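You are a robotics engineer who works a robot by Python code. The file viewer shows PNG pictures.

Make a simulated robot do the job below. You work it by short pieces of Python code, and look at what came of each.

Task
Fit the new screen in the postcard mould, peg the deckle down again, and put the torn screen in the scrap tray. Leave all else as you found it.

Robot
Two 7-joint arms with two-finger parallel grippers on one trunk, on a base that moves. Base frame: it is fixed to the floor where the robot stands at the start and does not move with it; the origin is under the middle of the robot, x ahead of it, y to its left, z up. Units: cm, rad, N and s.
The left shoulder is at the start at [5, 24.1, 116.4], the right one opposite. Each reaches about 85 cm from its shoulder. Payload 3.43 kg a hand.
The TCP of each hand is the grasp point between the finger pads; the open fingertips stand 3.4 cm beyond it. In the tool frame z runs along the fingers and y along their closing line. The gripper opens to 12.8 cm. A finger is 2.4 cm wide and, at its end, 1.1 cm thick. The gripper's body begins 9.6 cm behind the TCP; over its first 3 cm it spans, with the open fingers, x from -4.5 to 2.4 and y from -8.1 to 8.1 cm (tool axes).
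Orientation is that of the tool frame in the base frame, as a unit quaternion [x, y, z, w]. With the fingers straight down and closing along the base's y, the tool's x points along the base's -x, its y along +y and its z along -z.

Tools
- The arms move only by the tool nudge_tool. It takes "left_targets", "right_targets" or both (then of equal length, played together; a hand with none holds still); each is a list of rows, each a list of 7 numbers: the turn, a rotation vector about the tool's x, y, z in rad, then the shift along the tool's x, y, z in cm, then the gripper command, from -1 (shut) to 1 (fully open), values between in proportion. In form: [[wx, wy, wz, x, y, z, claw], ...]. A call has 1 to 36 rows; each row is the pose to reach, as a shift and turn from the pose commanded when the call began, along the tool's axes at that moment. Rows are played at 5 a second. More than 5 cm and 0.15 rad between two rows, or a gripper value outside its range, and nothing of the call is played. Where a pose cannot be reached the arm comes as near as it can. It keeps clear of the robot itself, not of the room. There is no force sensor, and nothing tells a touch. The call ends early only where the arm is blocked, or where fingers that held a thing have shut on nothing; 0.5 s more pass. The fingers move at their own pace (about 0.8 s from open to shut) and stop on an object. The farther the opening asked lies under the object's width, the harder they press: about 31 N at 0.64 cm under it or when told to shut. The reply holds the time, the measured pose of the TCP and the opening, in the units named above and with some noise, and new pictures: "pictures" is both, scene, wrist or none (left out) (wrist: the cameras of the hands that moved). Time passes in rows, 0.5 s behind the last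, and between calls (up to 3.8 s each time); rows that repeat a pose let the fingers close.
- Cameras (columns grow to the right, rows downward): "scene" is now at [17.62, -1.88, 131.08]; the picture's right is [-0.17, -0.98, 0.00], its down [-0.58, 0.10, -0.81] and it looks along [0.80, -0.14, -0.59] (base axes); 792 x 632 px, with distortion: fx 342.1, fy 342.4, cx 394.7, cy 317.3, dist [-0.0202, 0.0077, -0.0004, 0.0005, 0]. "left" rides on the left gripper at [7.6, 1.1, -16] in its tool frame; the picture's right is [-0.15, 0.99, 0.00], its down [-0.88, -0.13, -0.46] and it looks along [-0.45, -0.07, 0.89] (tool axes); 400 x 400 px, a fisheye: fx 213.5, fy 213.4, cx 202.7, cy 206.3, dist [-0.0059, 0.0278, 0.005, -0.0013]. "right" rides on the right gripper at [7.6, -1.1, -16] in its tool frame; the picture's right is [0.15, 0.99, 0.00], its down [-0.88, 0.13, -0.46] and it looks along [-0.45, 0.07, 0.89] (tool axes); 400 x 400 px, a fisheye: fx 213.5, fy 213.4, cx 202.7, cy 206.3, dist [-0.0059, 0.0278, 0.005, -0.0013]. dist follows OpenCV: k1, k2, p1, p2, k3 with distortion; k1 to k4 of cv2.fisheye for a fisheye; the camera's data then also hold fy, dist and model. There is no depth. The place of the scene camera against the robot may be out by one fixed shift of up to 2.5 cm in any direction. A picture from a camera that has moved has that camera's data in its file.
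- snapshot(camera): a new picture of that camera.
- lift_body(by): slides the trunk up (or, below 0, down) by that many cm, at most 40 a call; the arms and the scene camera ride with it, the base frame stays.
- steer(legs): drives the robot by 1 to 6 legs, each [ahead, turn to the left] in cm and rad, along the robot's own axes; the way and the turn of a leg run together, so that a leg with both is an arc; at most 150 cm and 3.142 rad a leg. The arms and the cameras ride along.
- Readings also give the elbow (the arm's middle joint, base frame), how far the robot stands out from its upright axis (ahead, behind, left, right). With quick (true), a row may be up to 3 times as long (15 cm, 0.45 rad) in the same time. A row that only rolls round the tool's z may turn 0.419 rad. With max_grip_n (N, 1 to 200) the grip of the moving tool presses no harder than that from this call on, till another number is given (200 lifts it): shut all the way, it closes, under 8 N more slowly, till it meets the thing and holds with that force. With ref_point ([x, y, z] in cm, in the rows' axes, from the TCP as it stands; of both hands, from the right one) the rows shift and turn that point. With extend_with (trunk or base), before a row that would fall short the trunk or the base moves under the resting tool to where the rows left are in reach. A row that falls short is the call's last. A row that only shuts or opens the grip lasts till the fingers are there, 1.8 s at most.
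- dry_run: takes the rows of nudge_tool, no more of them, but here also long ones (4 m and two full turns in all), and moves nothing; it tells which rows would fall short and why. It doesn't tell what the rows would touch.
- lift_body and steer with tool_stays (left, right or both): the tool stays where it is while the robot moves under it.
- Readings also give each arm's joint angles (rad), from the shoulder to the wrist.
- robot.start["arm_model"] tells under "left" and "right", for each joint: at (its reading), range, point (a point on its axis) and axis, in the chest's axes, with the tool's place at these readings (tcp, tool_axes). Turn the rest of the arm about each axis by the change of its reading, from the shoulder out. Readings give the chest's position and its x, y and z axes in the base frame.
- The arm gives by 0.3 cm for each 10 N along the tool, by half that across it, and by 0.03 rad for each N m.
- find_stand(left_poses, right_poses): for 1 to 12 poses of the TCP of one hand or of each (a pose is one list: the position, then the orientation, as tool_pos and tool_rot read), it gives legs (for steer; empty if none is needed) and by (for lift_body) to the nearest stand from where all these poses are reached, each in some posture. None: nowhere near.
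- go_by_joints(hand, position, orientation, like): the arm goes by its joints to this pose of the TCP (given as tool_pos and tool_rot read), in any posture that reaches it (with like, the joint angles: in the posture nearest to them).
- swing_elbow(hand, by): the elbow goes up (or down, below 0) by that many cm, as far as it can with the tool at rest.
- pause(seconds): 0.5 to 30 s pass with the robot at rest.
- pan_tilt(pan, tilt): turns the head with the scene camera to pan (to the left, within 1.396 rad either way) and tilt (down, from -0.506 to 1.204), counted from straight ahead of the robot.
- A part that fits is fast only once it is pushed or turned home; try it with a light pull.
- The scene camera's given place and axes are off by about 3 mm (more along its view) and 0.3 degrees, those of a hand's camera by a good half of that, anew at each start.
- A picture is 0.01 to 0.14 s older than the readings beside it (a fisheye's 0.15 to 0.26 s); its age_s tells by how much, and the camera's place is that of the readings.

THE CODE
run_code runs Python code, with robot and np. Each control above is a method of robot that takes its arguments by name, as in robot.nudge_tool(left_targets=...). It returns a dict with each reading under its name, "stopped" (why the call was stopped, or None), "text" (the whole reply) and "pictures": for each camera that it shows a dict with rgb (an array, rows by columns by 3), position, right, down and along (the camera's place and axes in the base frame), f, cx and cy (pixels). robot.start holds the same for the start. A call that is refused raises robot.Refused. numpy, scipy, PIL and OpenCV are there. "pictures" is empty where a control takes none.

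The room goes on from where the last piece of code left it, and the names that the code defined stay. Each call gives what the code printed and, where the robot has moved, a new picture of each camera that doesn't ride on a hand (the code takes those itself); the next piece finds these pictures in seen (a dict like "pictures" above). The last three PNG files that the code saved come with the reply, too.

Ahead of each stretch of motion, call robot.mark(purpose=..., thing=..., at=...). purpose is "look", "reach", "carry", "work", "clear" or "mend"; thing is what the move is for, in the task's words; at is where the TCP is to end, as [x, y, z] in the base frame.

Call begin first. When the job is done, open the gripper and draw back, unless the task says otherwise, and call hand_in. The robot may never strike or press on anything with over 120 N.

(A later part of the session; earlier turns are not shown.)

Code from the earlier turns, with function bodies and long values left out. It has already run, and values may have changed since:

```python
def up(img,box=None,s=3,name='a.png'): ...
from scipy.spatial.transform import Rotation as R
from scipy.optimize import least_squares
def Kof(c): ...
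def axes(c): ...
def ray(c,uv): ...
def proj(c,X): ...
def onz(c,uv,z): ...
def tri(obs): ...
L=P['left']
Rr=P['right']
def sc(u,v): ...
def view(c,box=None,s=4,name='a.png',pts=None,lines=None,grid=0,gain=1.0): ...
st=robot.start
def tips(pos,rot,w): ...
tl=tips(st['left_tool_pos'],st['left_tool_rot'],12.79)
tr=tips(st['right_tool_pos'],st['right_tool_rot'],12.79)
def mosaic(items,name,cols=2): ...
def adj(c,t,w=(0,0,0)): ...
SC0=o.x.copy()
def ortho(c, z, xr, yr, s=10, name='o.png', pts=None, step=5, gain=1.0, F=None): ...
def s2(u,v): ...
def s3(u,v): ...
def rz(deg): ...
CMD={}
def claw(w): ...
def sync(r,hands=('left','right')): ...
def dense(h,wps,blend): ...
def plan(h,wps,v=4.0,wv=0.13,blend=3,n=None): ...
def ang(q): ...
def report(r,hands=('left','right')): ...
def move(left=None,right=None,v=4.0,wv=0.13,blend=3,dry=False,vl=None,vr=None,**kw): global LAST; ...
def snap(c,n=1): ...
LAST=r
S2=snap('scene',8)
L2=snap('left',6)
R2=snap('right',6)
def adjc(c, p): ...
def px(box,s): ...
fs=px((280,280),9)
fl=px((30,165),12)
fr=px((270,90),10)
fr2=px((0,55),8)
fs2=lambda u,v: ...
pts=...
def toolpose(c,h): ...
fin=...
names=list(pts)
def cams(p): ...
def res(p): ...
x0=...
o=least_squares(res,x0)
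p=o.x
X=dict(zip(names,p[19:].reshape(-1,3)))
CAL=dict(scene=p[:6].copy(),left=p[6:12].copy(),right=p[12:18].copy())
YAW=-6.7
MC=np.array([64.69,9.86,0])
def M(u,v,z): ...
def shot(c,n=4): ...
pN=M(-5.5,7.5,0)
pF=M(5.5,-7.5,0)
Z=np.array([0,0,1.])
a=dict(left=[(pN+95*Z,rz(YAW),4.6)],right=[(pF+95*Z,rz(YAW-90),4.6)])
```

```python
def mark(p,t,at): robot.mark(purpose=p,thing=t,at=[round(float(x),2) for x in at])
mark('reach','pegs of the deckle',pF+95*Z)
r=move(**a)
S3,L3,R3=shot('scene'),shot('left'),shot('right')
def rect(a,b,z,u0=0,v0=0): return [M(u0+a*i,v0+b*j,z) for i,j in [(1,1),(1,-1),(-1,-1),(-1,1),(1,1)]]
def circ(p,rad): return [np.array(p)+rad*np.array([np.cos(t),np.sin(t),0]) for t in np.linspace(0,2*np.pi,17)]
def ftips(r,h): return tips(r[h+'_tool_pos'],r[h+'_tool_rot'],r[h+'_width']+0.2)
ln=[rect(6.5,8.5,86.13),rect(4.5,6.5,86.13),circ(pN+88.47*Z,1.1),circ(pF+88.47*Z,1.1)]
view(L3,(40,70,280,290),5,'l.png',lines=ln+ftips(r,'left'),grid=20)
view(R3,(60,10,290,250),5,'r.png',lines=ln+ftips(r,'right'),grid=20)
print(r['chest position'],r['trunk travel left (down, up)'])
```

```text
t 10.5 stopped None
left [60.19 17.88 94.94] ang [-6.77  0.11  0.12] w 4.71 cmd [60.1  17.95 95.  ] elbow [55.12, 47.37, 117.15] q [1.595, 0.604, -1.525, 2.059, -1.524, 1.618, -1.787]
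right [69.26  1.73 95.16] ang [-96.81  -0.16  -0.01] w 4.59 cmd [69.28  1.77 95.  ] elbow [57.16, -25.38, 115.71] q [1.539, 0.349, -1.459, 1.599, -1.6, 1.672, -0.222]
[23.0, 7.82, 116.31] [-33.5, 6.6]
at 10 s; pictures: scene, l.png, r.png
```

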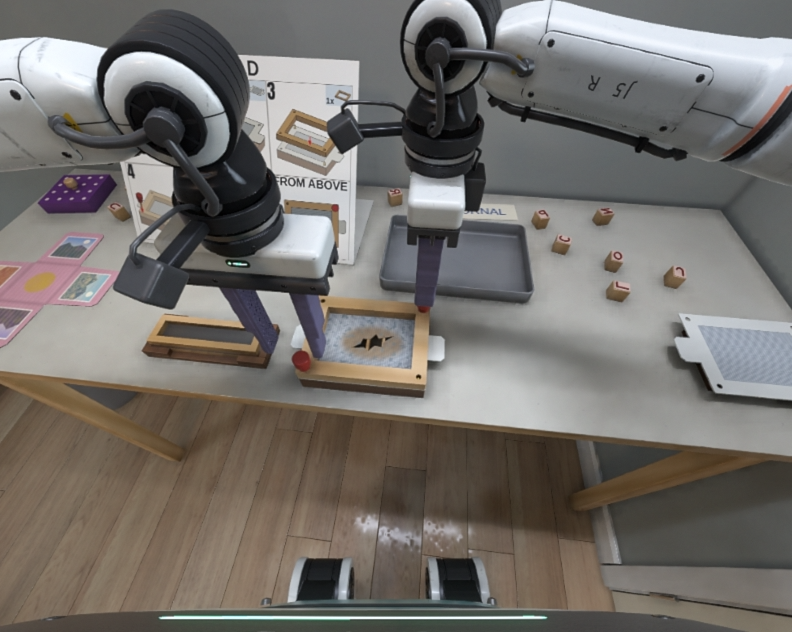

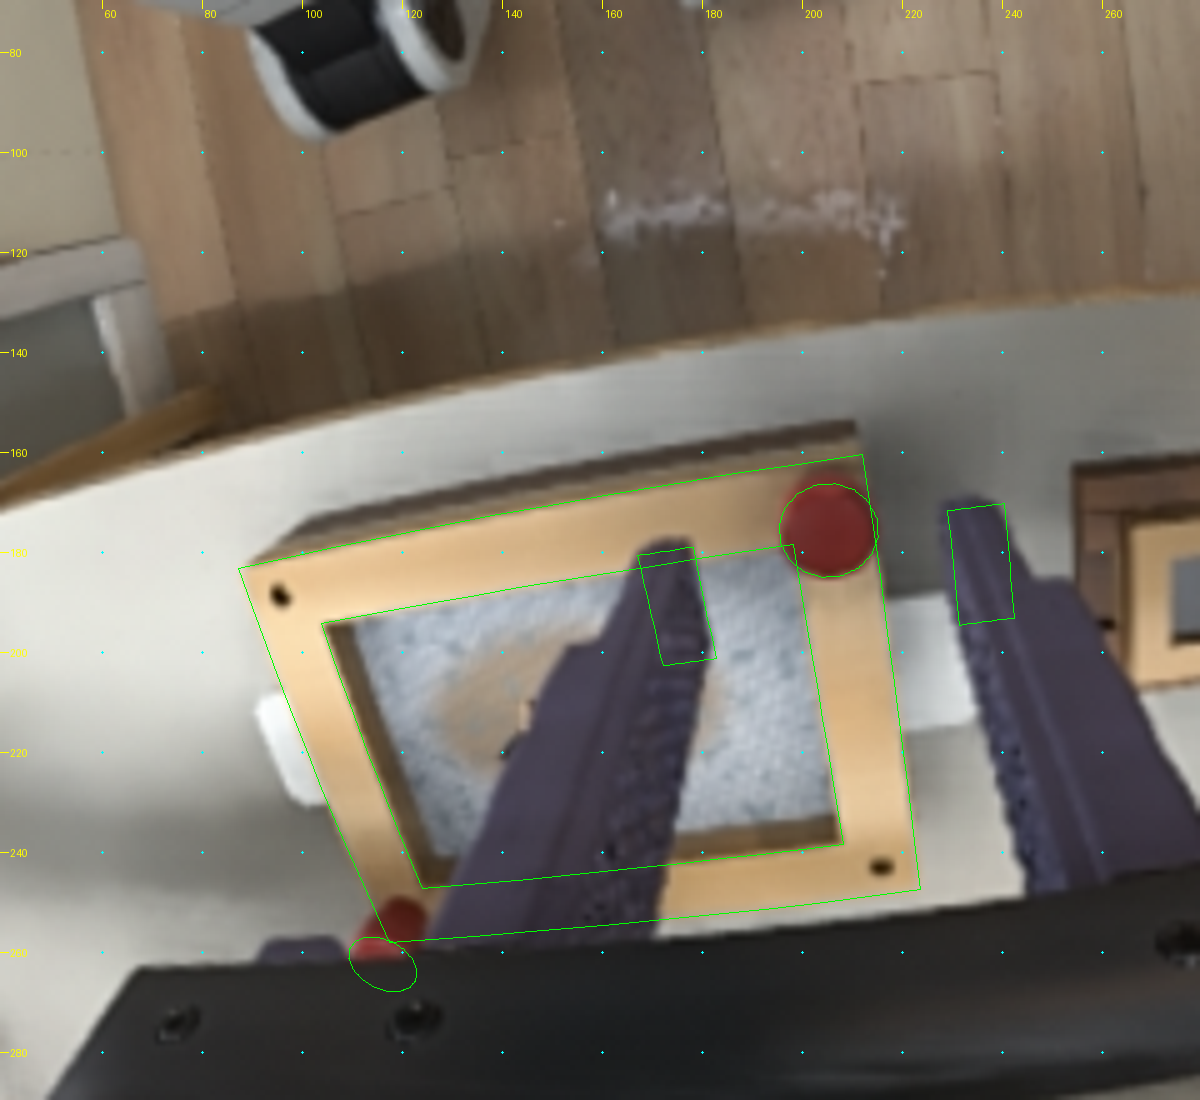

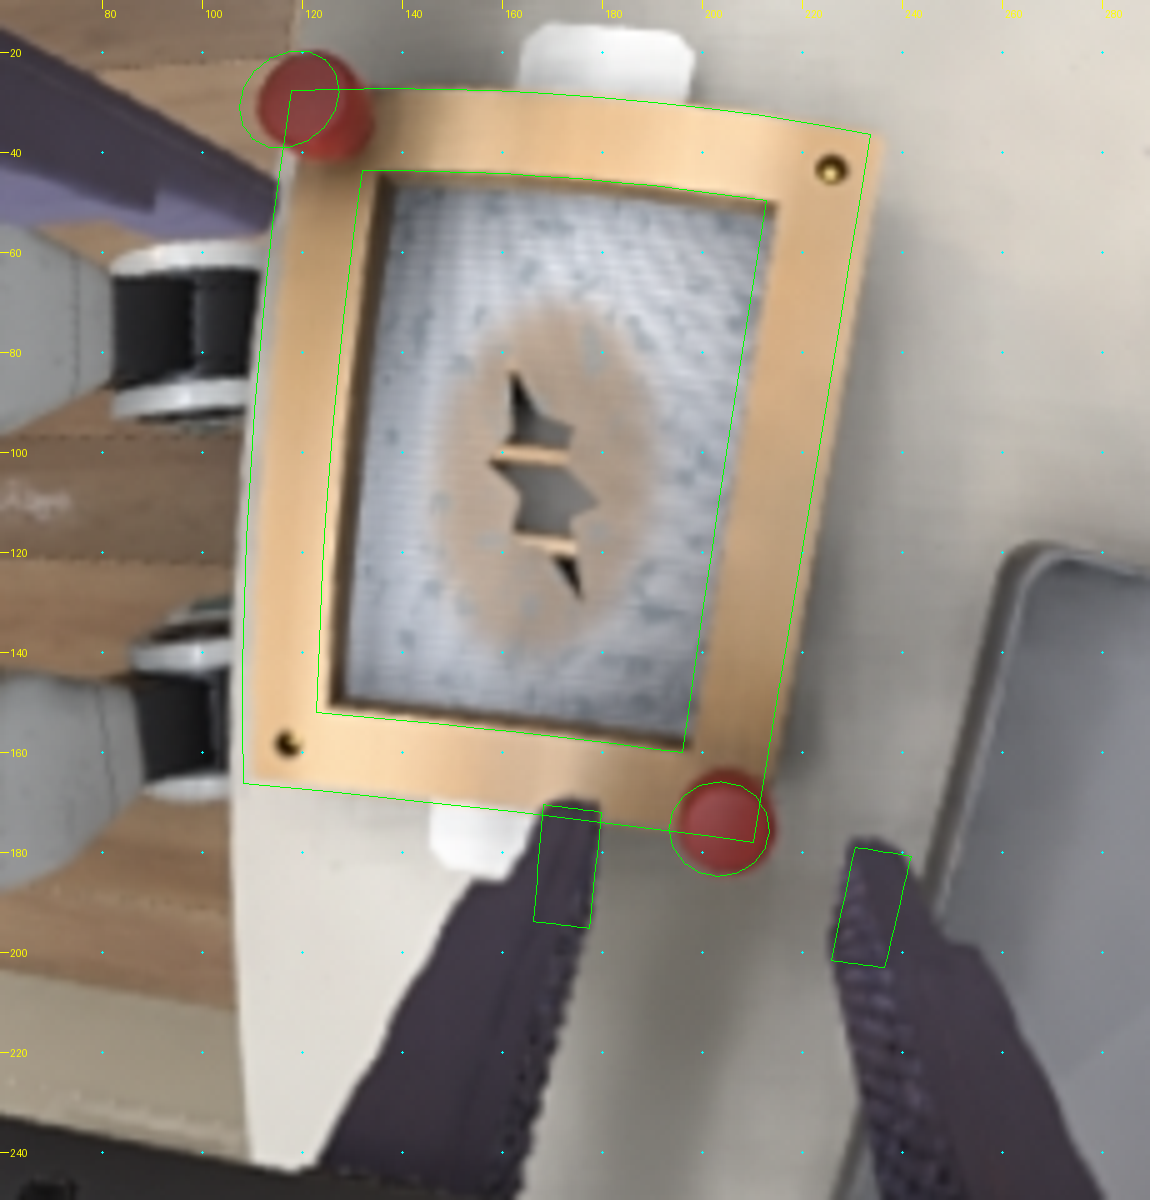

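```python
from scipy.ndimage import map_coordinates, gaussian_filter1d
def edgepts(c,A,B,n=14,rng=3.5,t0=.12,t1=.88,thr=8):
    A=np.array(A);B=np.array(B);out=[]
    img=np.asarray(c['rgb'],float);s=np.arange(-rng-1.5,rng+1.51,.25)
    for t in np.linspace(t0,t1,n):
        u=proj(c,A+(B-A)*t);d=proj(c,A+(B-A)*(t+.01))-u;d/=np.linalg.norm(d);nn=np.array([-d[1],d[0]])
        q=u+s[:,None]*nn
        if q.min()<1 or q[:,0].max()>img.shape[1]-2 or q[:,1].max()>img.shape[0]-2: continue
        pr=np.mean([[map_coordinates(img[...,k],[q[:,1]+e*d[1],q[:,0]+e*d[0]],order=1) for k in range(3)] for e in (-1,0,1)],axis=0)
        g=np.linalg.norm(gaussian_filter1d(pr,2,axis=1,order=1),axis=0)*4
        i=6+np.argmax(g[6:-6])
        if g[i]<thr or i in (6,len(s)-7): continue
        w=np.maximum(g[i-5:i+6]-.5*g[i],0);out.append((t,u+nn*np.sum(w*s[i-5:i+6])/w.sum(),nn))
    return out
for _ in range(3):
    q=robot.snapshot(camera='right'); print(q.keys(),q['pictures']['right']['position'],np.array(q['pictures']['right']['right'])*100)
L3,R3=shot('left',8),shot('right',8)
def cen(c,uv,rad=4,dark=True):
    img=np.asarray(c['rgb'],float).mean(2);uv=np.array(uv,float)
    for _ in range(4):
        V,U=np.mgrid[int(uv[1]-rad-3):int(uv[1]+rad+4),int(uv[0]-rad-3):int(uv[0]+rad+4)]
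        d=np.hypot(U-uv[0],V-uv[1]);I=img[V,U];bg=np.median(I[(d>rad-.5)&(d<rad+1.2)])
        w=(bg-I) if dark else (I-bg); m=w[d<=rad].max(); w=np.clip((w/m-.15)/.35,0,1)*(d<=rad)
        uv=np.array([(w*U).sum(),(w*V).sum()])/w.sum()
    return uv
fl3=px((40,70),5);fr3=px((60,10),5)
pts['hFL'].update(L3=cen(L3,fl3(882,866)),R3=cen(R3,fr3(831,168),4.5))
pts['hNR'].update(L3=cen(L3,fl3(280,596)),R3=cen(R3,fr3(288,744),4.5))
def corners(c,rc,**kw):
    # fit each side as a plane through the camera, return the corner pixels
    N=[]
    for A,B in zip(rc[:-1],rc[1:]):
        e=edgepts(c,A,B,n=24,t0=.06,t1=.94,**kw);D=ray(c,np.array([x[1] for x in e]));w=np.ones(len(D))
        for _ in range(8):
            n=np.linalg.svd(D*w[:,None])[2][-1];w=1/(1+(D@n*c['f']/.3)**2)
        N.append(n)
    out=[]
    for i in range(4):
        d=np.cross(N[i-1],N[i]);d*=np.sign(d@c['along']);out.append(proj(c,c['position']+d))
    return out
for k,c in (('R3',R3),('S',adjc(S2,CAL['scene'])),('R',adjc(R2,CAL['right'])),('L',adjc(L2,CAL['left']))):
    cs=corners(c,rect(4.5,6.5,86.13,0.25 if k=='R3' else 0),rng=1.75)
    for n,u in zip(['iFL','iFR','iNR','iNL'],cs): print(k,n,u,pts[n].get(k)); pts[n][k]=u
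pts['iFL']['L3']=fl3(842,843);pts['iNR']['L3']=fl3(323,624);pts['iFR']['L3']=fl3(422,886)
RAW=dict(S=(S2,0),L=(L2,1),R=(R2,2),L3=(L3['raw'],1),R3=(R3['raw'],2))
def cams(p): return {k:adjc(c,p[6*i:6*i+6]) for k,(c,i) in RAW.items()}
o=least_squares(res,o.x);p=o.x
for k in range(3): print(p[6*k:6*k+3],p[6*k+3:6*k+6]*57.3)
X=dict(zip(names,p[19:].reshape(-1,3)));C=cams(p)
for n in names: print(n,X[n],{k:np.round(proj(C[k],X[n])-u,1).tolist() for k,u in pts[n].items()})
print(o.fun[-35:])
```

```text
dict_keys(['stopped', 'text', 'taken', 'pictures']) [ 68.97   9.59 110.98] [99.97  2.69  0.32]
dict_keys(['stopped', 'text', 'taken', 'pictures']) [ 68.97   9.59 110.98] [99.97  2.69  0.32]
dict_keys(['stopped', 'text', 'taken', 'pictures']) [ 68.97   9.59 110.98] [99.97  2.69  0.32]
R3 iFL [215.46  50.12] None
R3 iFR [197.75 159.97] None
R3 iNR [125.01 151.15] None
R3 iNL [135.13  43.43] None
S iFL [327.69 306.45] [327.61 306.28]
S iFR [415.2  313.41] [415.28 313.61]
S iNR [410.95 368.83] [410.83 368.5 ]
S iNL [313.24 359.78] [313.39 359.5 ]
R iFL [353.52 186.28] [353.7 185.9]
R iFR [299.98 166.1 ] [300.3 165.2]
R iNR [318.69 114.28] [318.5 114.3]
R iNL [372.29 142.61] [371.9 142.2]
L iFL [108.28 229.51] [107.83 229.25]
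L iFR [ 64.03 235.21] [ 63.83 235.17]
L iNR [ 48.05 201.83] [ 47.75 201.75]
L iNL [ 92.95 190.81] None
[1.21 0.81 1.79] [0.08 0.13 0.16]
[-0.13  0.05  0.09] [ 0.14 -0.08  0.06]
[-0.18  0.    0.65] [-0.02  0.01 -0.04]
hFL [71.17 16.61 85.87] {'S': [0.1, 0.0], 'L': [0.1, 0.1], 'R': [-0.3, 0.2], 'L3': [-0.0, 0.1], 'R3': [-0.2, -0.2]}
hNR [58.43  3.03 85.94] {'S': [-0.0, 0.1], 'L': [-0.0, -0.0], 'R': [0.1, 0.2], 'L3': [0.0, -0.1], 'R3': [-0.0, 0.2]}
iFL [70.04 15.71 85.85] {'S': [0.1, -0.1], 'L': [0.1, -0.0], 'R': [-0.4, 0.1], 'R3': [-0.2, -0.2], 'L3': [-0.0, 0.1]}
iFR [68.47  2.83 85.9 ] {'S': [0.2, 0.0], 'L': [-0.1, 0.0], 'R': [-0.0, -0.4], 'R3': [0.1, -0.2], 'L3': [0.1, 0.3]}
iNR [59.58  3.91 85.88] {'S': [-0.2, -0.1], 'L': [-0.2, -0.3], 'R': [-0.2, 0.4], 'R3': [-0.2, 0.2], 'L3': [0.1, -0.1]}
iNL [61.13 16.79 85.85] {'S': [-0.0, 0.1], 'R': [-0.5, 0.4], 'R3': [-0.4, -0.2], 'L': [0.0, 0.2]}
oNR [57.33  2.17 85.89] {'S': [0.0, 0.0], 'R': [0.0, 0.0]}
oFL [72.15 17.52 85.98] {'S': [0.0, 0.0], 'R': [0.0, 0.0]}
bNR [57.42  2.14 81.51] {'S': [0.0, 0.0], 'R': [0.0, 0.0]}
bNL [59.41 18.94 81.46] {'S': [0.0, -0.1], 'L': [0.0, -0.1]}
mNR [57.39  2.18 83.94] {'S': [-0.0, -0.0], 'R': [-0.0, -0.1]}
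mNL [59.45 18.92 83.79] {'S': [-0.0, 0.1], 'L': [-0.0, 0.1]}
pegN [60.18 17.91 88.3 ] {'S': [-0.1, -0.0], 'L': [-0.3, -0.2], 'R': [-0.2, 0.3]}
pegF [69.39  1.7  88.25] {'S': [0.1, 0.0], 'L': [0.1, -0.1], 'R': [0.1, 0.1]}
nNL [ 57.21 -37.29  83.89] {'S': [0.0, 0.0], 'R': [0.0, 0.0]}
nFL [ 68.16 -38.6   83.97] {'S': [0.0, 0.0], 'R': [0.1, 0.0]}
nt1 [ 60.77 -36.73  83.84] {'S': [-0.1, -0.0], 'R': [-0.2, -0.1]}
nt2 [ 64.85 -37.24  83.86] {'S': [0.0, 0.0], 'R': [0.0, 0.0]}
[-0.51 -0.1  -0.41 -0.19  0.04  0.39  0.52  0.27  1.87 -0.67  0.91 -0.14
  1.07 -0.37  0.47 -0.3   0.81  0.54  1.19  0.28  0.46  0.54 -0.85  0.34
  0.31  0.81 -0.46  0.36 -1.22  0.01  2.18 -0.13  0.05 -0.24  0.47]
at 10 s; pictures: none, as the robot has not moved
```

```python
r3=r
r2={'left_tool_pos':[60.4,39.66,105.11],'left_tool_rot':[0.07,0.998,0,0],'left_width':4.99,'right_tool_pos':[69.39,-12.9,102.06],'right_tool_rot':[0.008,1.0,-0.001,0.0],'right_width':12.79}
MOUNT={}
for h,lst in (('left',[(L,st),(L2,r2),(L3['raw'],r3)]),('right',[(Rr,st),(R2,r2),(R3['raw'],r3)])):
    ps=[];rs=[]
    for c,rr in lst:
        Q=R.from_quat(rr[h+'_tool_rot']);ps.append(Q.inv().apply(c['position']-np.array(rr[h+'_tool_pos'])));rs.append(Q.inv()*R.from_matrix(axes(c).T))
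        print(h,ps[-1],rs[-1].as_euler('xyz',degrees=True))
    MOUNT[h]=(np.mean(ps,0),R.concatenate(rs).mean())
def intool(c,h):
    c=dict(c.get('raw',c));c['position']=MOUNT[h][0];c['right'],c['down'],c['along']=MOUNT[h][1].as_matrix().T;return c
def fedge(w,sg,e,pad=0.,hw=1.2,tz=3.4):
    y=sg*(w/2+pad)
    return (np.array([hw,y,tz]),np.array([-hw,y,tz])) if e==0 else (np.array([-hw,y,tz]),np.array([-hw,y,-2.5]))
FE=[];items=[]
for c,h,w in ((R2,'right',12.79),(Rr,'right',12.79),(R3,'right',4.59),(L,'left',12.79),(L2,'left',4.99),(L3,'left',4.71)):
    ct=intool(c,h);ca=adjc(ct,p[6:12] if h=='left' else p[12:18]);pp=[]
    for sg in (1,-1):
        for e in (0,1):
            E=edgepts(ca,*fedge(w,sg,e),n=6,rng=2.5,t0=.2,t1=.8,thr=5)
            FE+=[(ct,h,w,sg,e,t,u,nn) for t,u,nn in E];pp+=[x[1] for x in E]
    items.append(dict(c=ca,box=(100,150,300,250),s=4,pts=pp))
mosaic(items,'m.png')
```

```text
left [  7.58   1.21 -15.97] [-27.07  -0.    98.45]
left [  7.48   0.99 -15.89] [-27.14   0.04  98.33]
left [  7.64   1.03 -15.78] [-27.     0.12  98.44]
right [  7.65  -1.06 -16.09] [-27.13   0.    81.56]
right [  7.73  -1.17 -15.99] [-27.13   0.06  81.55]
right [  7.77  -1.18 -15.82] [-27.23   0.02  81.65]
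at 10 s; pictures: m.png
```

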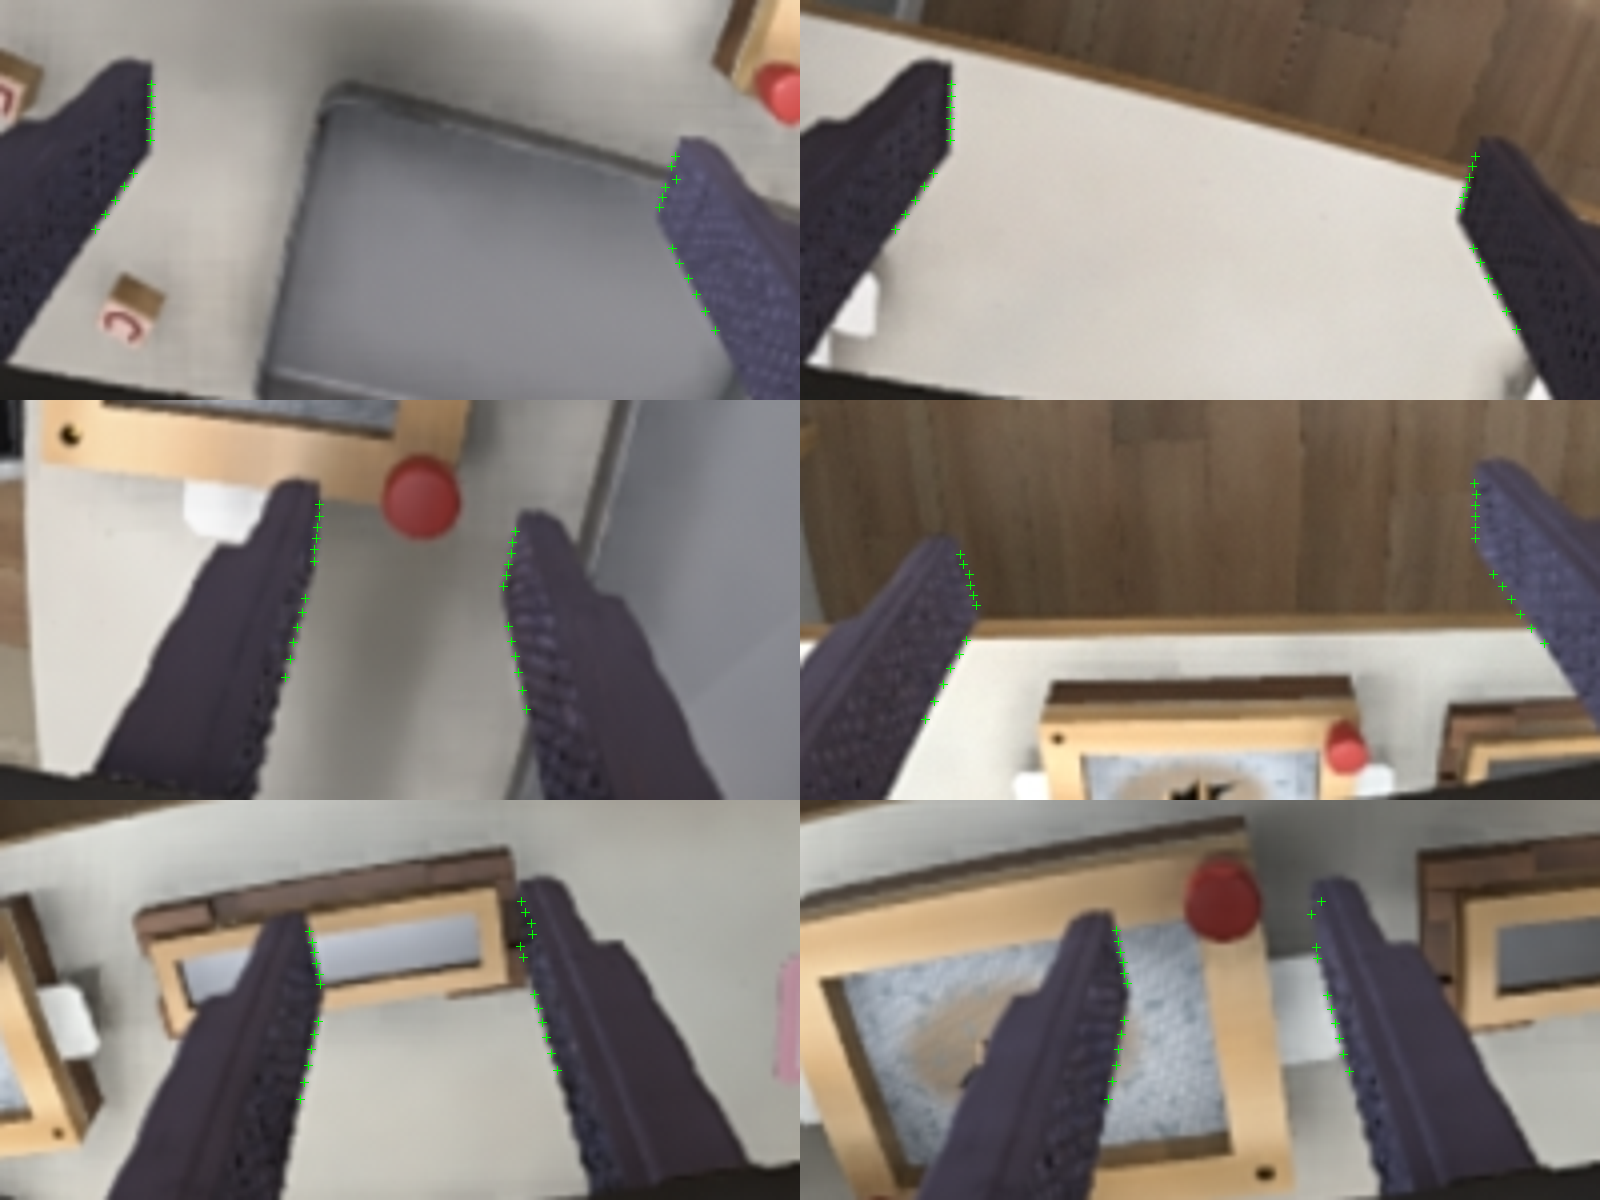

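```python
keys=['L','R','L3','R3']
def cams2(p):
    C={k:adjc(c,p[6*i:6*i+6]) for k,(c,i) in RAW.items()}
    for j,k in enumerate(keys): C[k]=adj(C[k],p[21+3*j:24+3*j])
    return C
def res2(p):
    C=cams2(p);X=p[33:].reshape(-1,3);o=[]
    for n,x in zip(names,X):
        for k,u in pts[n].items(): o+=list((proj(C[k],x)-u)/0.25)
    ct={h:adjc(intool(c,h),q) for h,c,q in (('left',L,p[6:12]),('right',Rr,p[12:18]))}
    for _,h,w,sg,e,t,u,nn in FE:
        A,B=fedge(w,sg,e,p[18],1.2+p[19],3.4+p[20]);o.append((proj(ct[h],A+(B-A)*t)-u)@nn/0.5)
    o+=list(p[:3]/1.5)+list(p[3:6]/0.005)+list(p[6:9]/[.15,.15,.3])+list(p[9:12]/0.003)+list(p[12:15]/[.15,.15,.3])+list(p[15:18]/0.003)+list(p[18:21]/[.1,.04,.04])+list(p[21:33]/.07)
    return np.array(o)
o2=least_squares(res2,np.r_[p[:18],np.zeros(15),p[19:]],loss='soft_l1');q=o2.x
for k in range(3): print(q[6*k:6*k+3],q[6*k+3:6*k+6]*57.3)
print(q[18:21],q[21:33])
X=dict(zip(names,q[33:].reshape(-1,3)));C=cams2(q)
for n in names: print(n,X[n],{k:np.round(proj(C[k],X[n])-u,1).tolist() for k,u in pts[n].items()})
print(o2.fun[-33-len(FE):-33]*.5)
```

```text
[1.15 0.63 1.66] [0.08 0.16 0.14]
[-0.06  0.19 -0.12] [ 0.09 -0.03  0.09]
[-0.04  0.17  0.44] [ 0.05  0.07 -0.04]
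[ 0.07 -0.02  0.  ] [-0.01 -0.01  0.02  0.07 -0.05 -0.04  0.01 -0.01  0.   -0.07  0.15  0.02]
hFL [71.26 16.67 86.1 ] {'S': [0.0, 0.0], 'L': [0.1, 0.1], 'R': [-0.1, 0.1], 'L3': [-0.1, 0.0], 'R3': [-0.1, -0.1]}
hNR [58.52  3.08 86.17] {'S': [0.0, 0.1], 'L': [-0.0, 0.0], 'R': [0.2, -0.0], 'L3': [0.0, -0.0], 'R3': [0.2, 0.1]}
iFL [70.14 15.77 86.08] {'S': [0.0, -0.1], 'L': [0.1, -0.0], 'R': [-0.1, 0.0], 'R3': [-0.1, -0.1], 'L3': [-0.1, 0.0]}
iFR [68.56  2.88 86.13] {'S': [0.2, 0.1], 'L': [-0.1, 0.0], 'R': [0.1, -0.7], 'R3': [0.1, -0.2], 'L3': [0.1, 0.2]}
iNR [59.67  3.96 86.11] {'S': [-0.2, -0.1], 'L': [-0.2, -0.2], 'R': [-0.1, 0.1], 'R3': [0.0, 0.2], 'L3': [0.0, -0.1]}
iNL [61.22 16.84 86.08] {'S': [-0.0, 0.1], 'R': [-0.3, 0.2], 'R3': [-0.2, -0.1], 'L': [0.0, 0.3]}
oNR [57.45  2.23 86.07] {'S': [-0.0, -0.0], 'R': [-0.0, -0.0]}
oFL [72.29 17.6  86.15] {'S': [0.0, 0.0], 'R': [0.0, 0.0]}
bNR [57.55  2.19 81.68] {'S': [-0.0, -0.0], 'R': [-0.0, -0.0]}
bNL [59.5  19.   81.69] {'S': [0.0, -0.0], 'L': [0.0, -0.0]}
mNR [57.52  2.23 84.12] {'S': [-0.1, -0.1], 'R': [-0.1, -0.1]}
mNL [59.55 18.98 84.02] {'S': [-0.0, 0.1], 'L': [-0.0, 0.1]}
pegN [60.29 17.96 88.5 ] {'S': [-0.0, -0.0], 'L': [-0.1, -0.2], 'R': [-0.1, 0.2]}
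pegF [69.51  1.75 88.47] {'S': [0.2, -0.0], 'L': [0.2, -0.1], 'R': [0.1, -0.0]}
nNL [ 57.33 -37.29  84.06] {'S': [0.0, 0.0], 'R': [0.1, 0.0]}
nFL [ 68.31 -38.63  84.12] {'S': [0.0, 0.0], 'R': [0.1, 0.0]}
nt1 [ 60.91 -36.74  84.  ] {'S': [-0.1, -0.0], 'R': [-0.2, -0.1]}
nt2 [ 64.99 -37.25  84.02] {'S': [0.0, 0.0], 'R': [0.0, 0.0]}
[ 0.01 -0.05  1.81 -0.18 -0.31 -0.22 -0.02 -0.21 -0.2  -0.25 -0.19 -0.18
 -0.05 -0.03 -0.01  0.03 -0.02  0.   -0.24 -0.18 -0.12 -0.05 -0.09  0.08
  0.    0.05  0.02  0.03  0.11  0.15  0.04  0.01  0.07 -0.01  0.03 -0.08
 -0.09 -0.04 -0.01 -0.04 -0.   -0.23 -0.18 -0.06 -0.05 -0.08 -0.08 -0.16
  0.01 -0.12 -0.1  -0.29  0.04  0.05  0.16 -0.02  0.03  0.    0.18  0.29
  0.18  0.31  0.13  0.24  0.02  0.13  0.07 -0.03  0.18  0.21 -0.12  0.34
 -0.11 -0.21 -0.17 -0.11 -0.06 -0.04 -0.08 -0.24 -0.11  0.3  -0.22 -0.23
  0.45  0.11  0.12  0.05  0.1   0.04 -0.13 -0.01  0.    0.1   0.45  1.3
  2.54  2.56 -0.73 -0.24  0.23  0.18  0.14 -0.01  0.14  0.28 -0.2  -0.16
 -0.15 -0.15 -0.06 -0.17 -0.14 -0.21 -0.15 -0.04 -0.3  -0.34  1.9  -0.86
 -0.42 -0.39  0.   -0.08  0.09 -0.1  -0.29  0.11  0.03  0.06 -0.11  0.1
 -0.03  0.06 -0.02  0.09  0.14  0.36  0.1   0.16]
at 10 s; pictures: none, as the robot has not moved
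```

```python
CAL=dict(scene=q[:6].copy(),left=q[6:12].copy(),right=q[12:18].copy())
YAW=-6.9; MC=np.array([64.89,9.87,0]); pN=M(-5.5,7.5,0);pF=M(5.5,-7.5,0)
mark('reach','pegs of the deckle',pF+90.3*Z)
r=move(left=[(pN+90.3*Z,rz(YAW),3.6)],right=[(pF+90.3*Z,rz(YAW-90),3.6)],v=2)
r=move(left=[(None,None,0)],right=[(None,None,0)])
S4a,L4a,R4a=shot('scene'),shot('left'),shot('right')
mark('work','far right peg',pF+91.3*Z)
r=move(right=[(pF+91.3*Z,None,0)],v=.4)
S4,L4,R4=shot('scene'),shot('left'),shot('right')
ln=[rect(6.5,8.5,86.1),rect(4.5,6.5,86.1)]
mosaic([dict(c=c,box=(260,260,470,410),s=4,lines=ln) for c in (S4a,S4)],'s.png')
mosaic([dict(c=c,box=(50,0,290,240),s=3.5,lines=ln) for c in (R4a,R4)],'r.png')
```

```text
t 12.0 stopped None
left [60.36 17.78 90.31] ang [-6.77 -0.01  0.11] w 3.75 cmd [60.33 17.98 90.3 ] elbow [55.25, 47.14, 114.7] q [1.511, 0.6, -1.59, 2.049, -1.637, 1.55, -1.796]
right [69.46  1.75 90.33] ang [-96.81   0.    -0.  ] w 3.49 cmd [69.45  1.76 90.3 ] elbow [57.18, -25.73, 113.32] q [1.464, 0.353, -1.51, 1.588, -1.672, 1.595, -0.237]
t 12.8 stopped None
left [60.36 17.83 90.32] ang [-6.77  0.11  0.12] w 2.05 cmd [60.33 17.98 90.3 ] elbow [55.25, 47.14, 114.7] q [1.511, 0.602, -1.59, 2.049, -1.637, 1.552, -1.796]
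right [69.46  1.74 90.33] ang [-96.81  -0.08  -0.09] w 2.05 cmd [69.45  1.76 90.3 ] elbow [57.18, -25.73, 113.32] q [1.464, 0.353, -1.51, 1.588, -1.672, 1.597, -0.237]
t 13.9 stopped None
right [69.29  1.64 91.29] ang [-96.73  -0.38  -0.43] w 2.05 cmd [69.45  1.76 91.3 ] elbow [56.96, -25.53, 113.82] q [1.48, 0.351, -1.503, 1.593, -1.662, 1.613, -0.23]
at 14 s; pictures: scene, s.png, r.png
```

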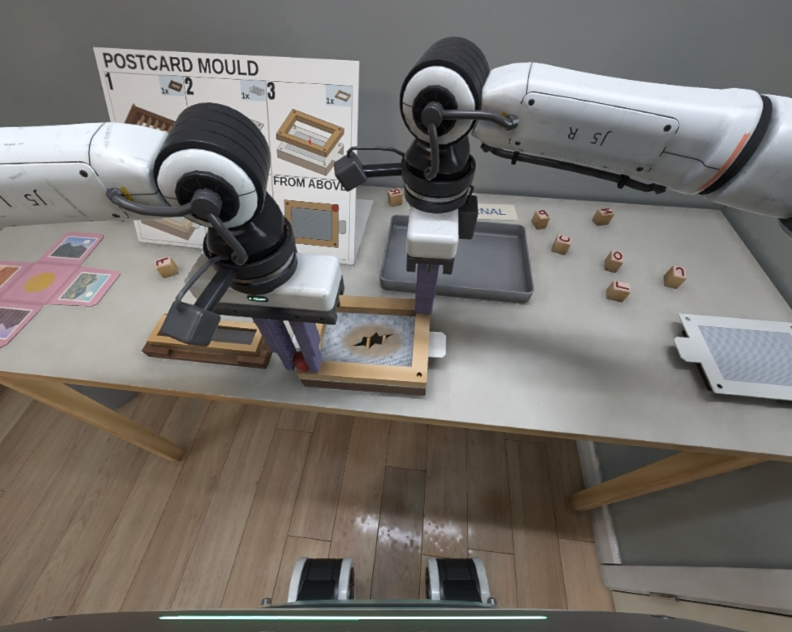

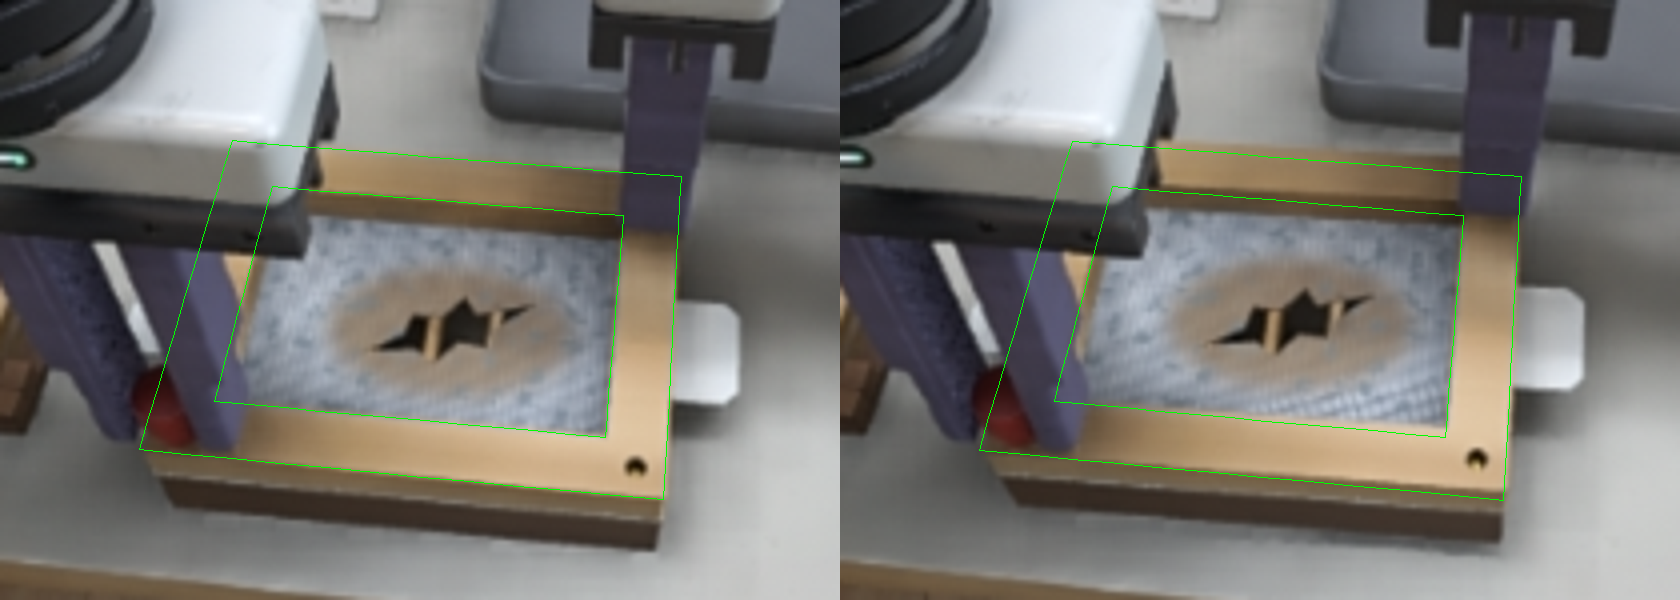

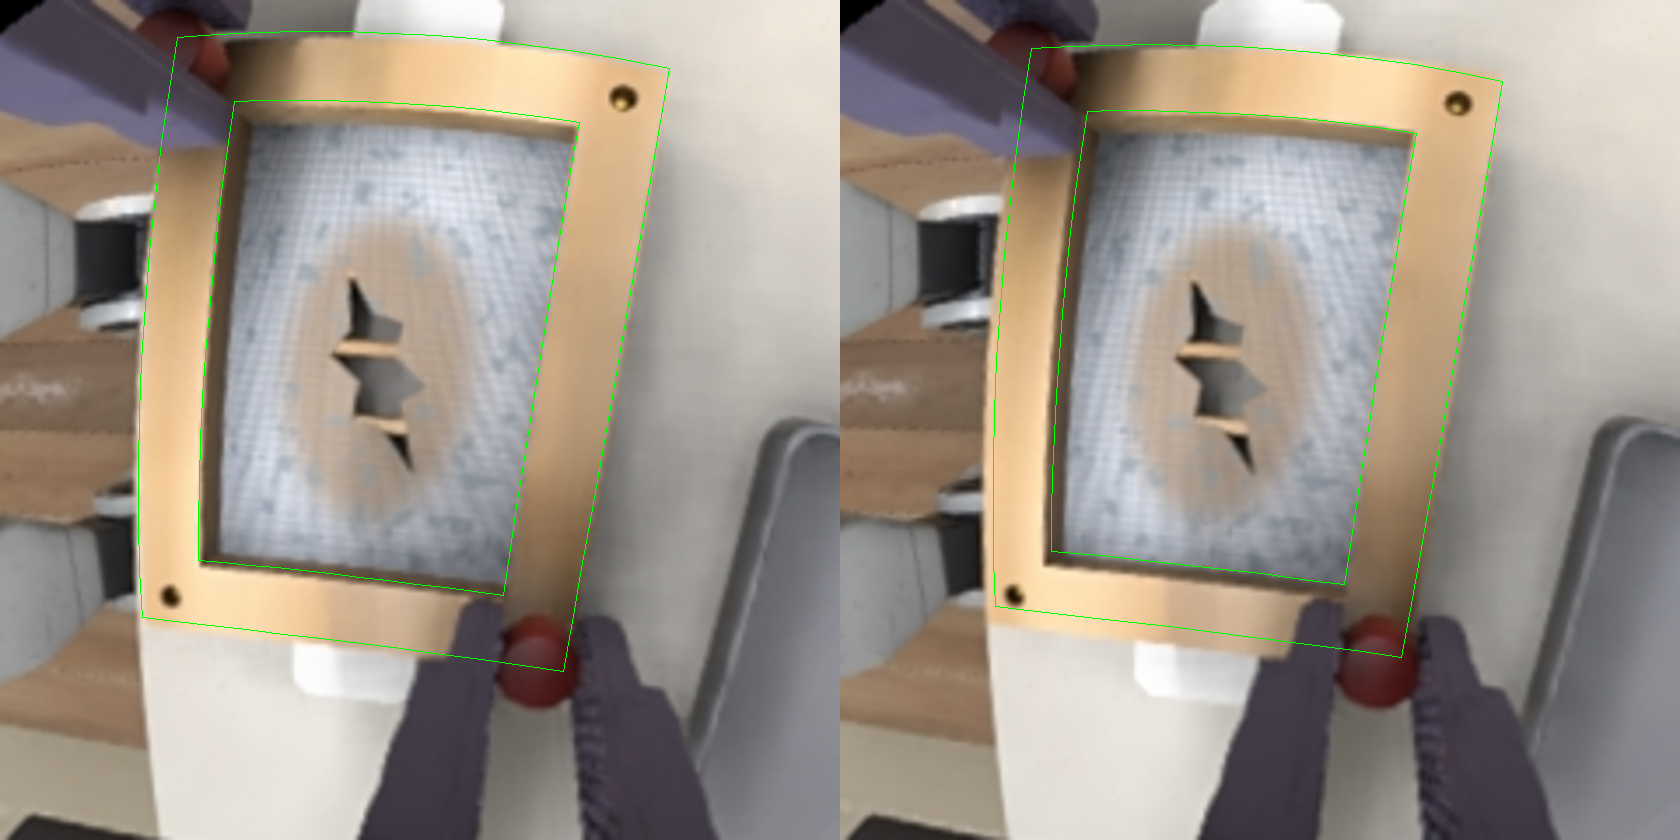

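```python
mark('mend','postcard mould',pF+90.3*Z)
r=move(right=[(pF+90.3*Z,None,0)],v=.5)
from scipy.spatial import cKDTree
def boxp(x,y,z,d=.6):
    g=np.meshgrid(*[np.linspace(a,b,max(2,int((b-a)/d)+1)) for a,b in (x,y,z)],indexing='ij');return np.stack([k.ravel() for k in g],1)
def cylp(rad,z0,z1): return np.array([[rad*np.cos(t),rad*np.sin(t),z] for t in np.linspace(0,6.28,40) for z in np.arange(z0,z1,.7)])
def handp(h,w=2):
    s=1.1 if h=='left' else -1.1
    cam=R.from_euler('y',-27,degrees=True).apply(boxp((-1.8,1.8),(-1.8,1.8),(-3.4,.3)))+[7.6,s,-16]
    return np.vstack([boxp((-1.2,1.2),(-w/2-1.1,w/2+1.1),(0,3.4)),boxp((-1.3,1.3),(-w/2-1.8,w/2+1.8),(-9.6,0)),boxp((-2.8,2.6),(-7.6,7.6),(-15,-9.6)),boxp((-4.6,0),(-4,4),(-16,-11)),cylp(4.3,-21,-15),cylp(6,-28,-19.5),cam,boxp((4,7),(s-1,s+1),(-19,-17))])
HP={h:handp(h) for h in ('left','right')}
def gap(pl,Rl,pr,Rr_): return cKDTree(Rl.apply(HP['left'])+pl).query(Rr_.apply(HP['right'])+pr)[0].min()
def lean(yaw,tilt,az):  # the wrist leans by tilt towards azimuth az (mould axes)
    a=np.radians(az+YAW); return R.from_rotvec(np.radians(tilt)*np.array([-np.sin(a),np.cos(a),0]))*rz(YAW+yaw)
for v in (0,1):
  for yaw in (0,-25):
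    for tilt in (25,32,40):
        print('L',v,yaw,tilt,[round(gap(M(5.5,v,86.7)-lean(yaw,tilt,az).apply([0,0,3.4]),lean(yaw,tilt,az),pF+90.3*Z,rz(YAW-90)),1) for az in (60,90,110,130,150)])
for v in (0,-1):
  for yaw in (-90,-115):
    for tilt in (20,27,35):
        print('R',v,yaw,tilt,[round(gap(pN+90.3*Z,rz(YAW),M(-5.5,v,86.7)-lean(yaw,tilt,az).apply([0,0,3.4]),lean(yaw,tilt,az)),1) for az in (-60,-90,-110)])
S5,R5=shot('scene'),shot('right')
view(S5,(100,20,520,420),3,'s.png',pts=np.vstack([CMD[h]['R'].apply(HP[h][::23])+CMD[h]['p'] for h in HP]),lines=ln)
```

```text
t 15.0 stopped None
right [69.44  1.87 90.36] ang [-96.65  -0.15  -0.17] w 2.05 cmd [69.45  1.76 90.3 ] elbow [56.89, -25.79, 113.38] q [1.464, 0.353, -1.51, 1.59, -1.674, 1.597, -0.236]
L 0 0 25 [np.float64(0.8), np.float64(0.4), np.float64(0.2), np.float64(0.2), np.float64(0.1)]
L 0 0 32 [np.float64(1.7), np.float64(0.9), np.float64(0.3), np.float64(0.9), np.float64(1.1)]
L 0 0 40 [np.float64(3.2), np.float64(3.1), np.float64(2.4), np.float64(2.5), np.float64(2.0)]
L 0 -25 25 [np.float64(0.1), np.float64(0.2), np.float64(0.2), np.float64(0.1), np.float64(0.2)]
L 0 -25 32 [np.float64(0.7), np.float64(0.5), np.float64(1.1), np.float64(1.4), np.float64(0.6)]
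L 0 -25 40 [np.float64(3.0), np.float64(2.6), np.float64(2.9), np.float64(3.7), np.float64(2.0)]
L 1 0 25 [np.float64(0.7), np.float64(0.4), np.float64(0.1), np.float64(0.2), np.float64(0.2)]
L 1 0 32 [np.float64(1.7), np.float64(1.8), np.float64(1.2), np.float64(0.9), np.float64(1.5)]
L 1 0 40 [np.float64(3.6), np.float64(3.9), np.float64(3.2), np.float64(2.7), np.float64(3.0)]
L 1 -25 25 [np.float64(0.0), np.float64(0.2), np.float64(0.2), np.float64(0.2), np.float64(0.6)]
L 1 -25 32 [np.float64(1.5), np.float64(1.3), np.float64(1.5), np.float64(2.0), np.float64(1.6)]
L 1 -25 40 [np.float64(3.6), np.float64(3.4), np.float64(3.5), np.float64(4.3), np.float64(2.8)]
R 0 -90 20 [np.float64(0.1), np.float64(0.3), np.float64(0.1)]
R 0 -90 27 [np.float64(0.8), np.float64(1.8), np.float64(1.7)]
R 0 -90 35 [np.float64(2.3), np.float64(3.4), np.float64(2.7)]
R 0 -115 20 [np.float64(0.1), np.float64(0.1), np.float64(0.2)]
R 0 -115 27 [np.float64(0.3), np.float64(1.7), np.float64(1.1)]
R 0 -115 35 [np.float64(2.0), np.float64(3.2), np.float64(2.6)]
R -1 -90 20 [np.float64(0.2), np.float64(0.1), np.float64(0.1)]
R -1 -90 27 [np.float64(1.7), np.float64(2.2), np.float64(1.7)]
R -1 -90 35 [np.float64(3.0), np.float64(4.3), np.float64(3.6)]
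R -1 -115 20 [np.float64(0.3), np.float64(0.3), np.float64(0.3)]
R -1 -115 27 [np.float64(1.2), np.float64(2.2), np.float64(1.9)]
R -1 -115 35 [np.float64(3.0), np.float64(4.1), np.float64(3.4)]
at 15 s; pictures: scene, s.png
```

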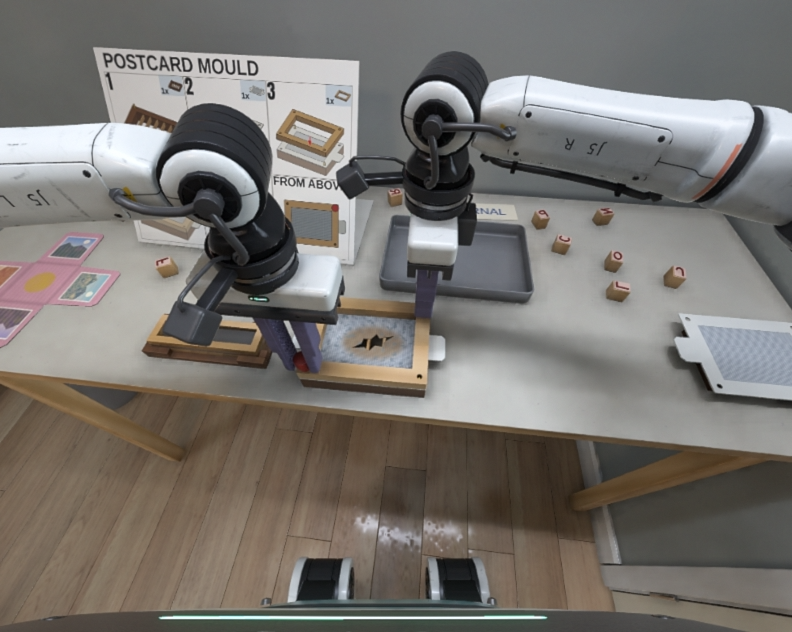

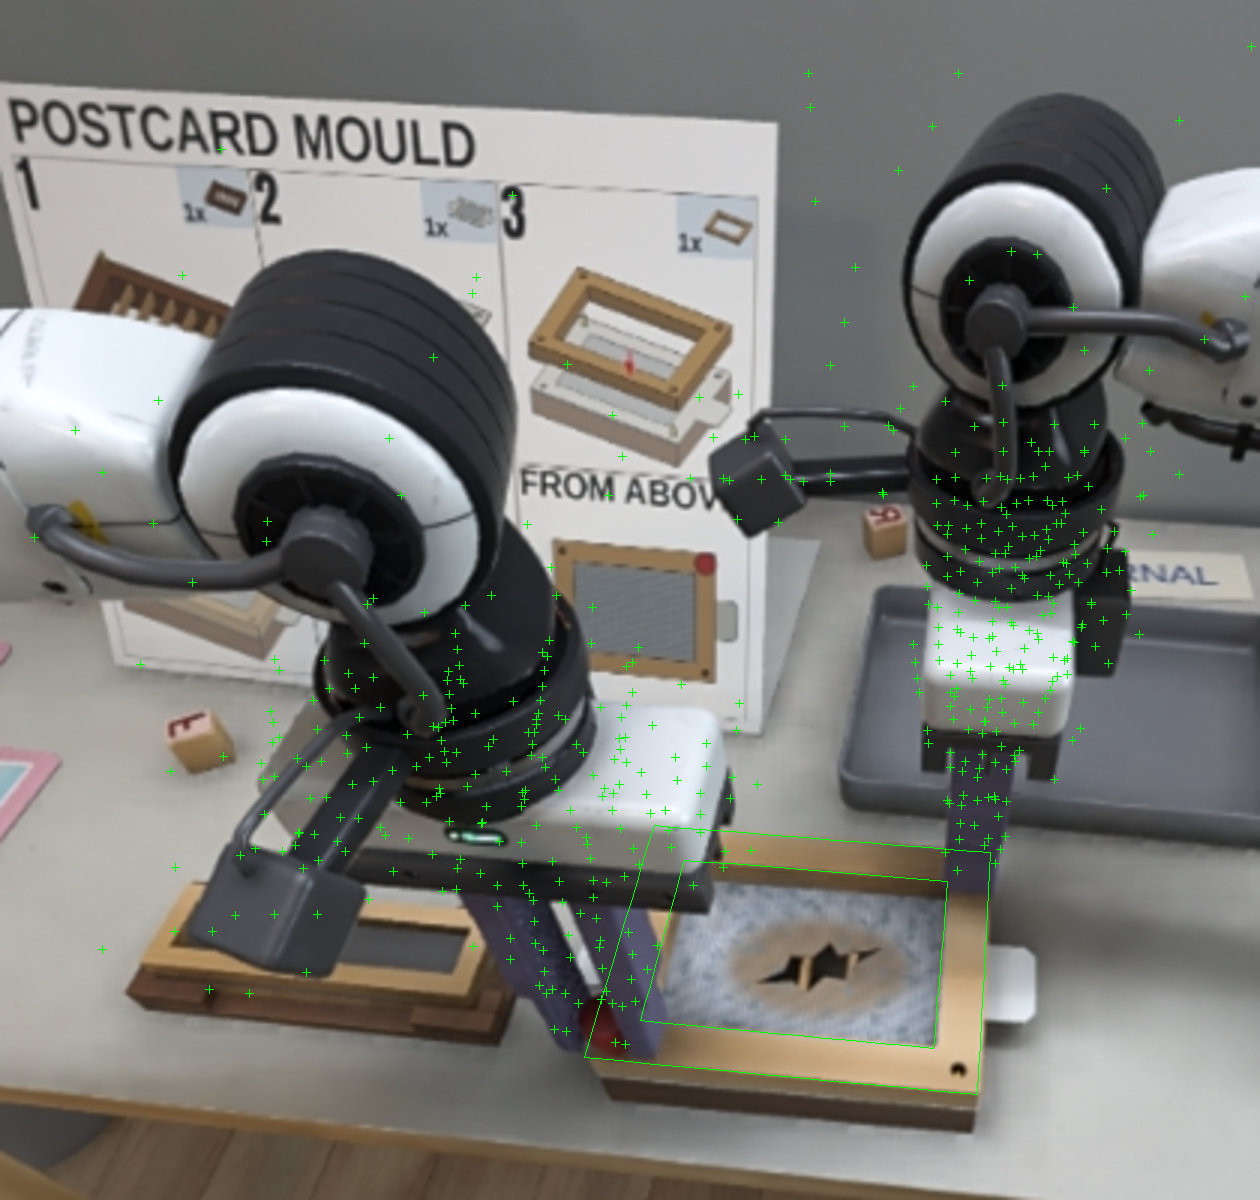

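```python
def tip(p,Q): return np.array(p)-Q.apply([0,0,3.4])
def pathgap(left=None,right=None,v=4.0,wv=.13,blend=3,vl=None,vr=None):
    W={h:w for h,w in (('left',left),('right',right)) if w};V=dict(left=vl or v,right=vr or v)
    N=max(len(plan(h,w,V[h],wv,blend)[0]) for h,w in W.items());T={}
    for h in ('left','right'):
        rows=plan(h,W[h],V[h],wv,blend,N)[0] if h in W else [[0]*7]*N
        T[h]=[(CMD[h]['p']+CMD[h]['R'].apply(x[3:6]),CMD[h]['R']*R.from_rotvec(x[:3])) for x in rows]
    print('gaps',np.array([gap(*a,*b) for a,b in zip(T['left'],T['right'])]).round(1))
    for h in W: print(h,'lowest',np.array([(Q.apply(HP[h])+p_)[:,2].min() for p_,Q in T[h]]).round(1))
QL=lean(0,40,90)
a=dict(left=[(pN+94*Z,None,3.6),(tip(M(3.5,3,90),QL),QL,0),(tip(M(5.5,.5,88.3),QL),QL,0),(tip(M(5.5,.5,87.2),QL),QL,0)],v=[3,4,3,1.2],blend=1.5)
pathgap(**a); d=move(dry=True,**a)
if 'every row is in reach' in d['text']:
    mark('clear','near left peg',pN+94*Z)
    r=move(left=[(None,None,3.6)])
    mark('reach','deckle',a['left'][-1][0])
    r=move(**a)
    S5,L5,R5=shot('scene'),shot('left'),shot('right')
    mosaic([dict(c=L5,box=(80,60,340,290),s=3.5,lines=ln),dict(c=R5,box=(50,0,310,230),s=3.5,lines=ln)],'r.png')
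```

```text
gaps [3.5 2.9 2.5 1.6 1.3 2.4 3.4 2.8 2.8 3.2]
left lowest [88.3 90.3 90.  89.6 89.2 88.9 88.6 87.6 86.4 85.9]
10 rows every row is in reach
t 15.8 stopped None
left [60.42 17.8  90.3 ] ang [-6.65  0.24 -0.22] w 3.64 cmd [60.33 17.98 90.3 ] elbow [54.89, 47.82, 114.47] q [1.51, 0.607, -1.587, 2.053, -1.635, 1.545, -1.799]
t 18.2 stopped None
left [70.76 11.64 89.71] ang [ -5.39   4.64 -39.85] w 0.0 cmd [70.67 11.88 89.8 ] elbow [52.55, 49.19, 108.14] q [1.22, 0.674, -1.346, 1.604, -1.312, 1.105, -2.478]
at 18 s; pictures: scene, r.png
```

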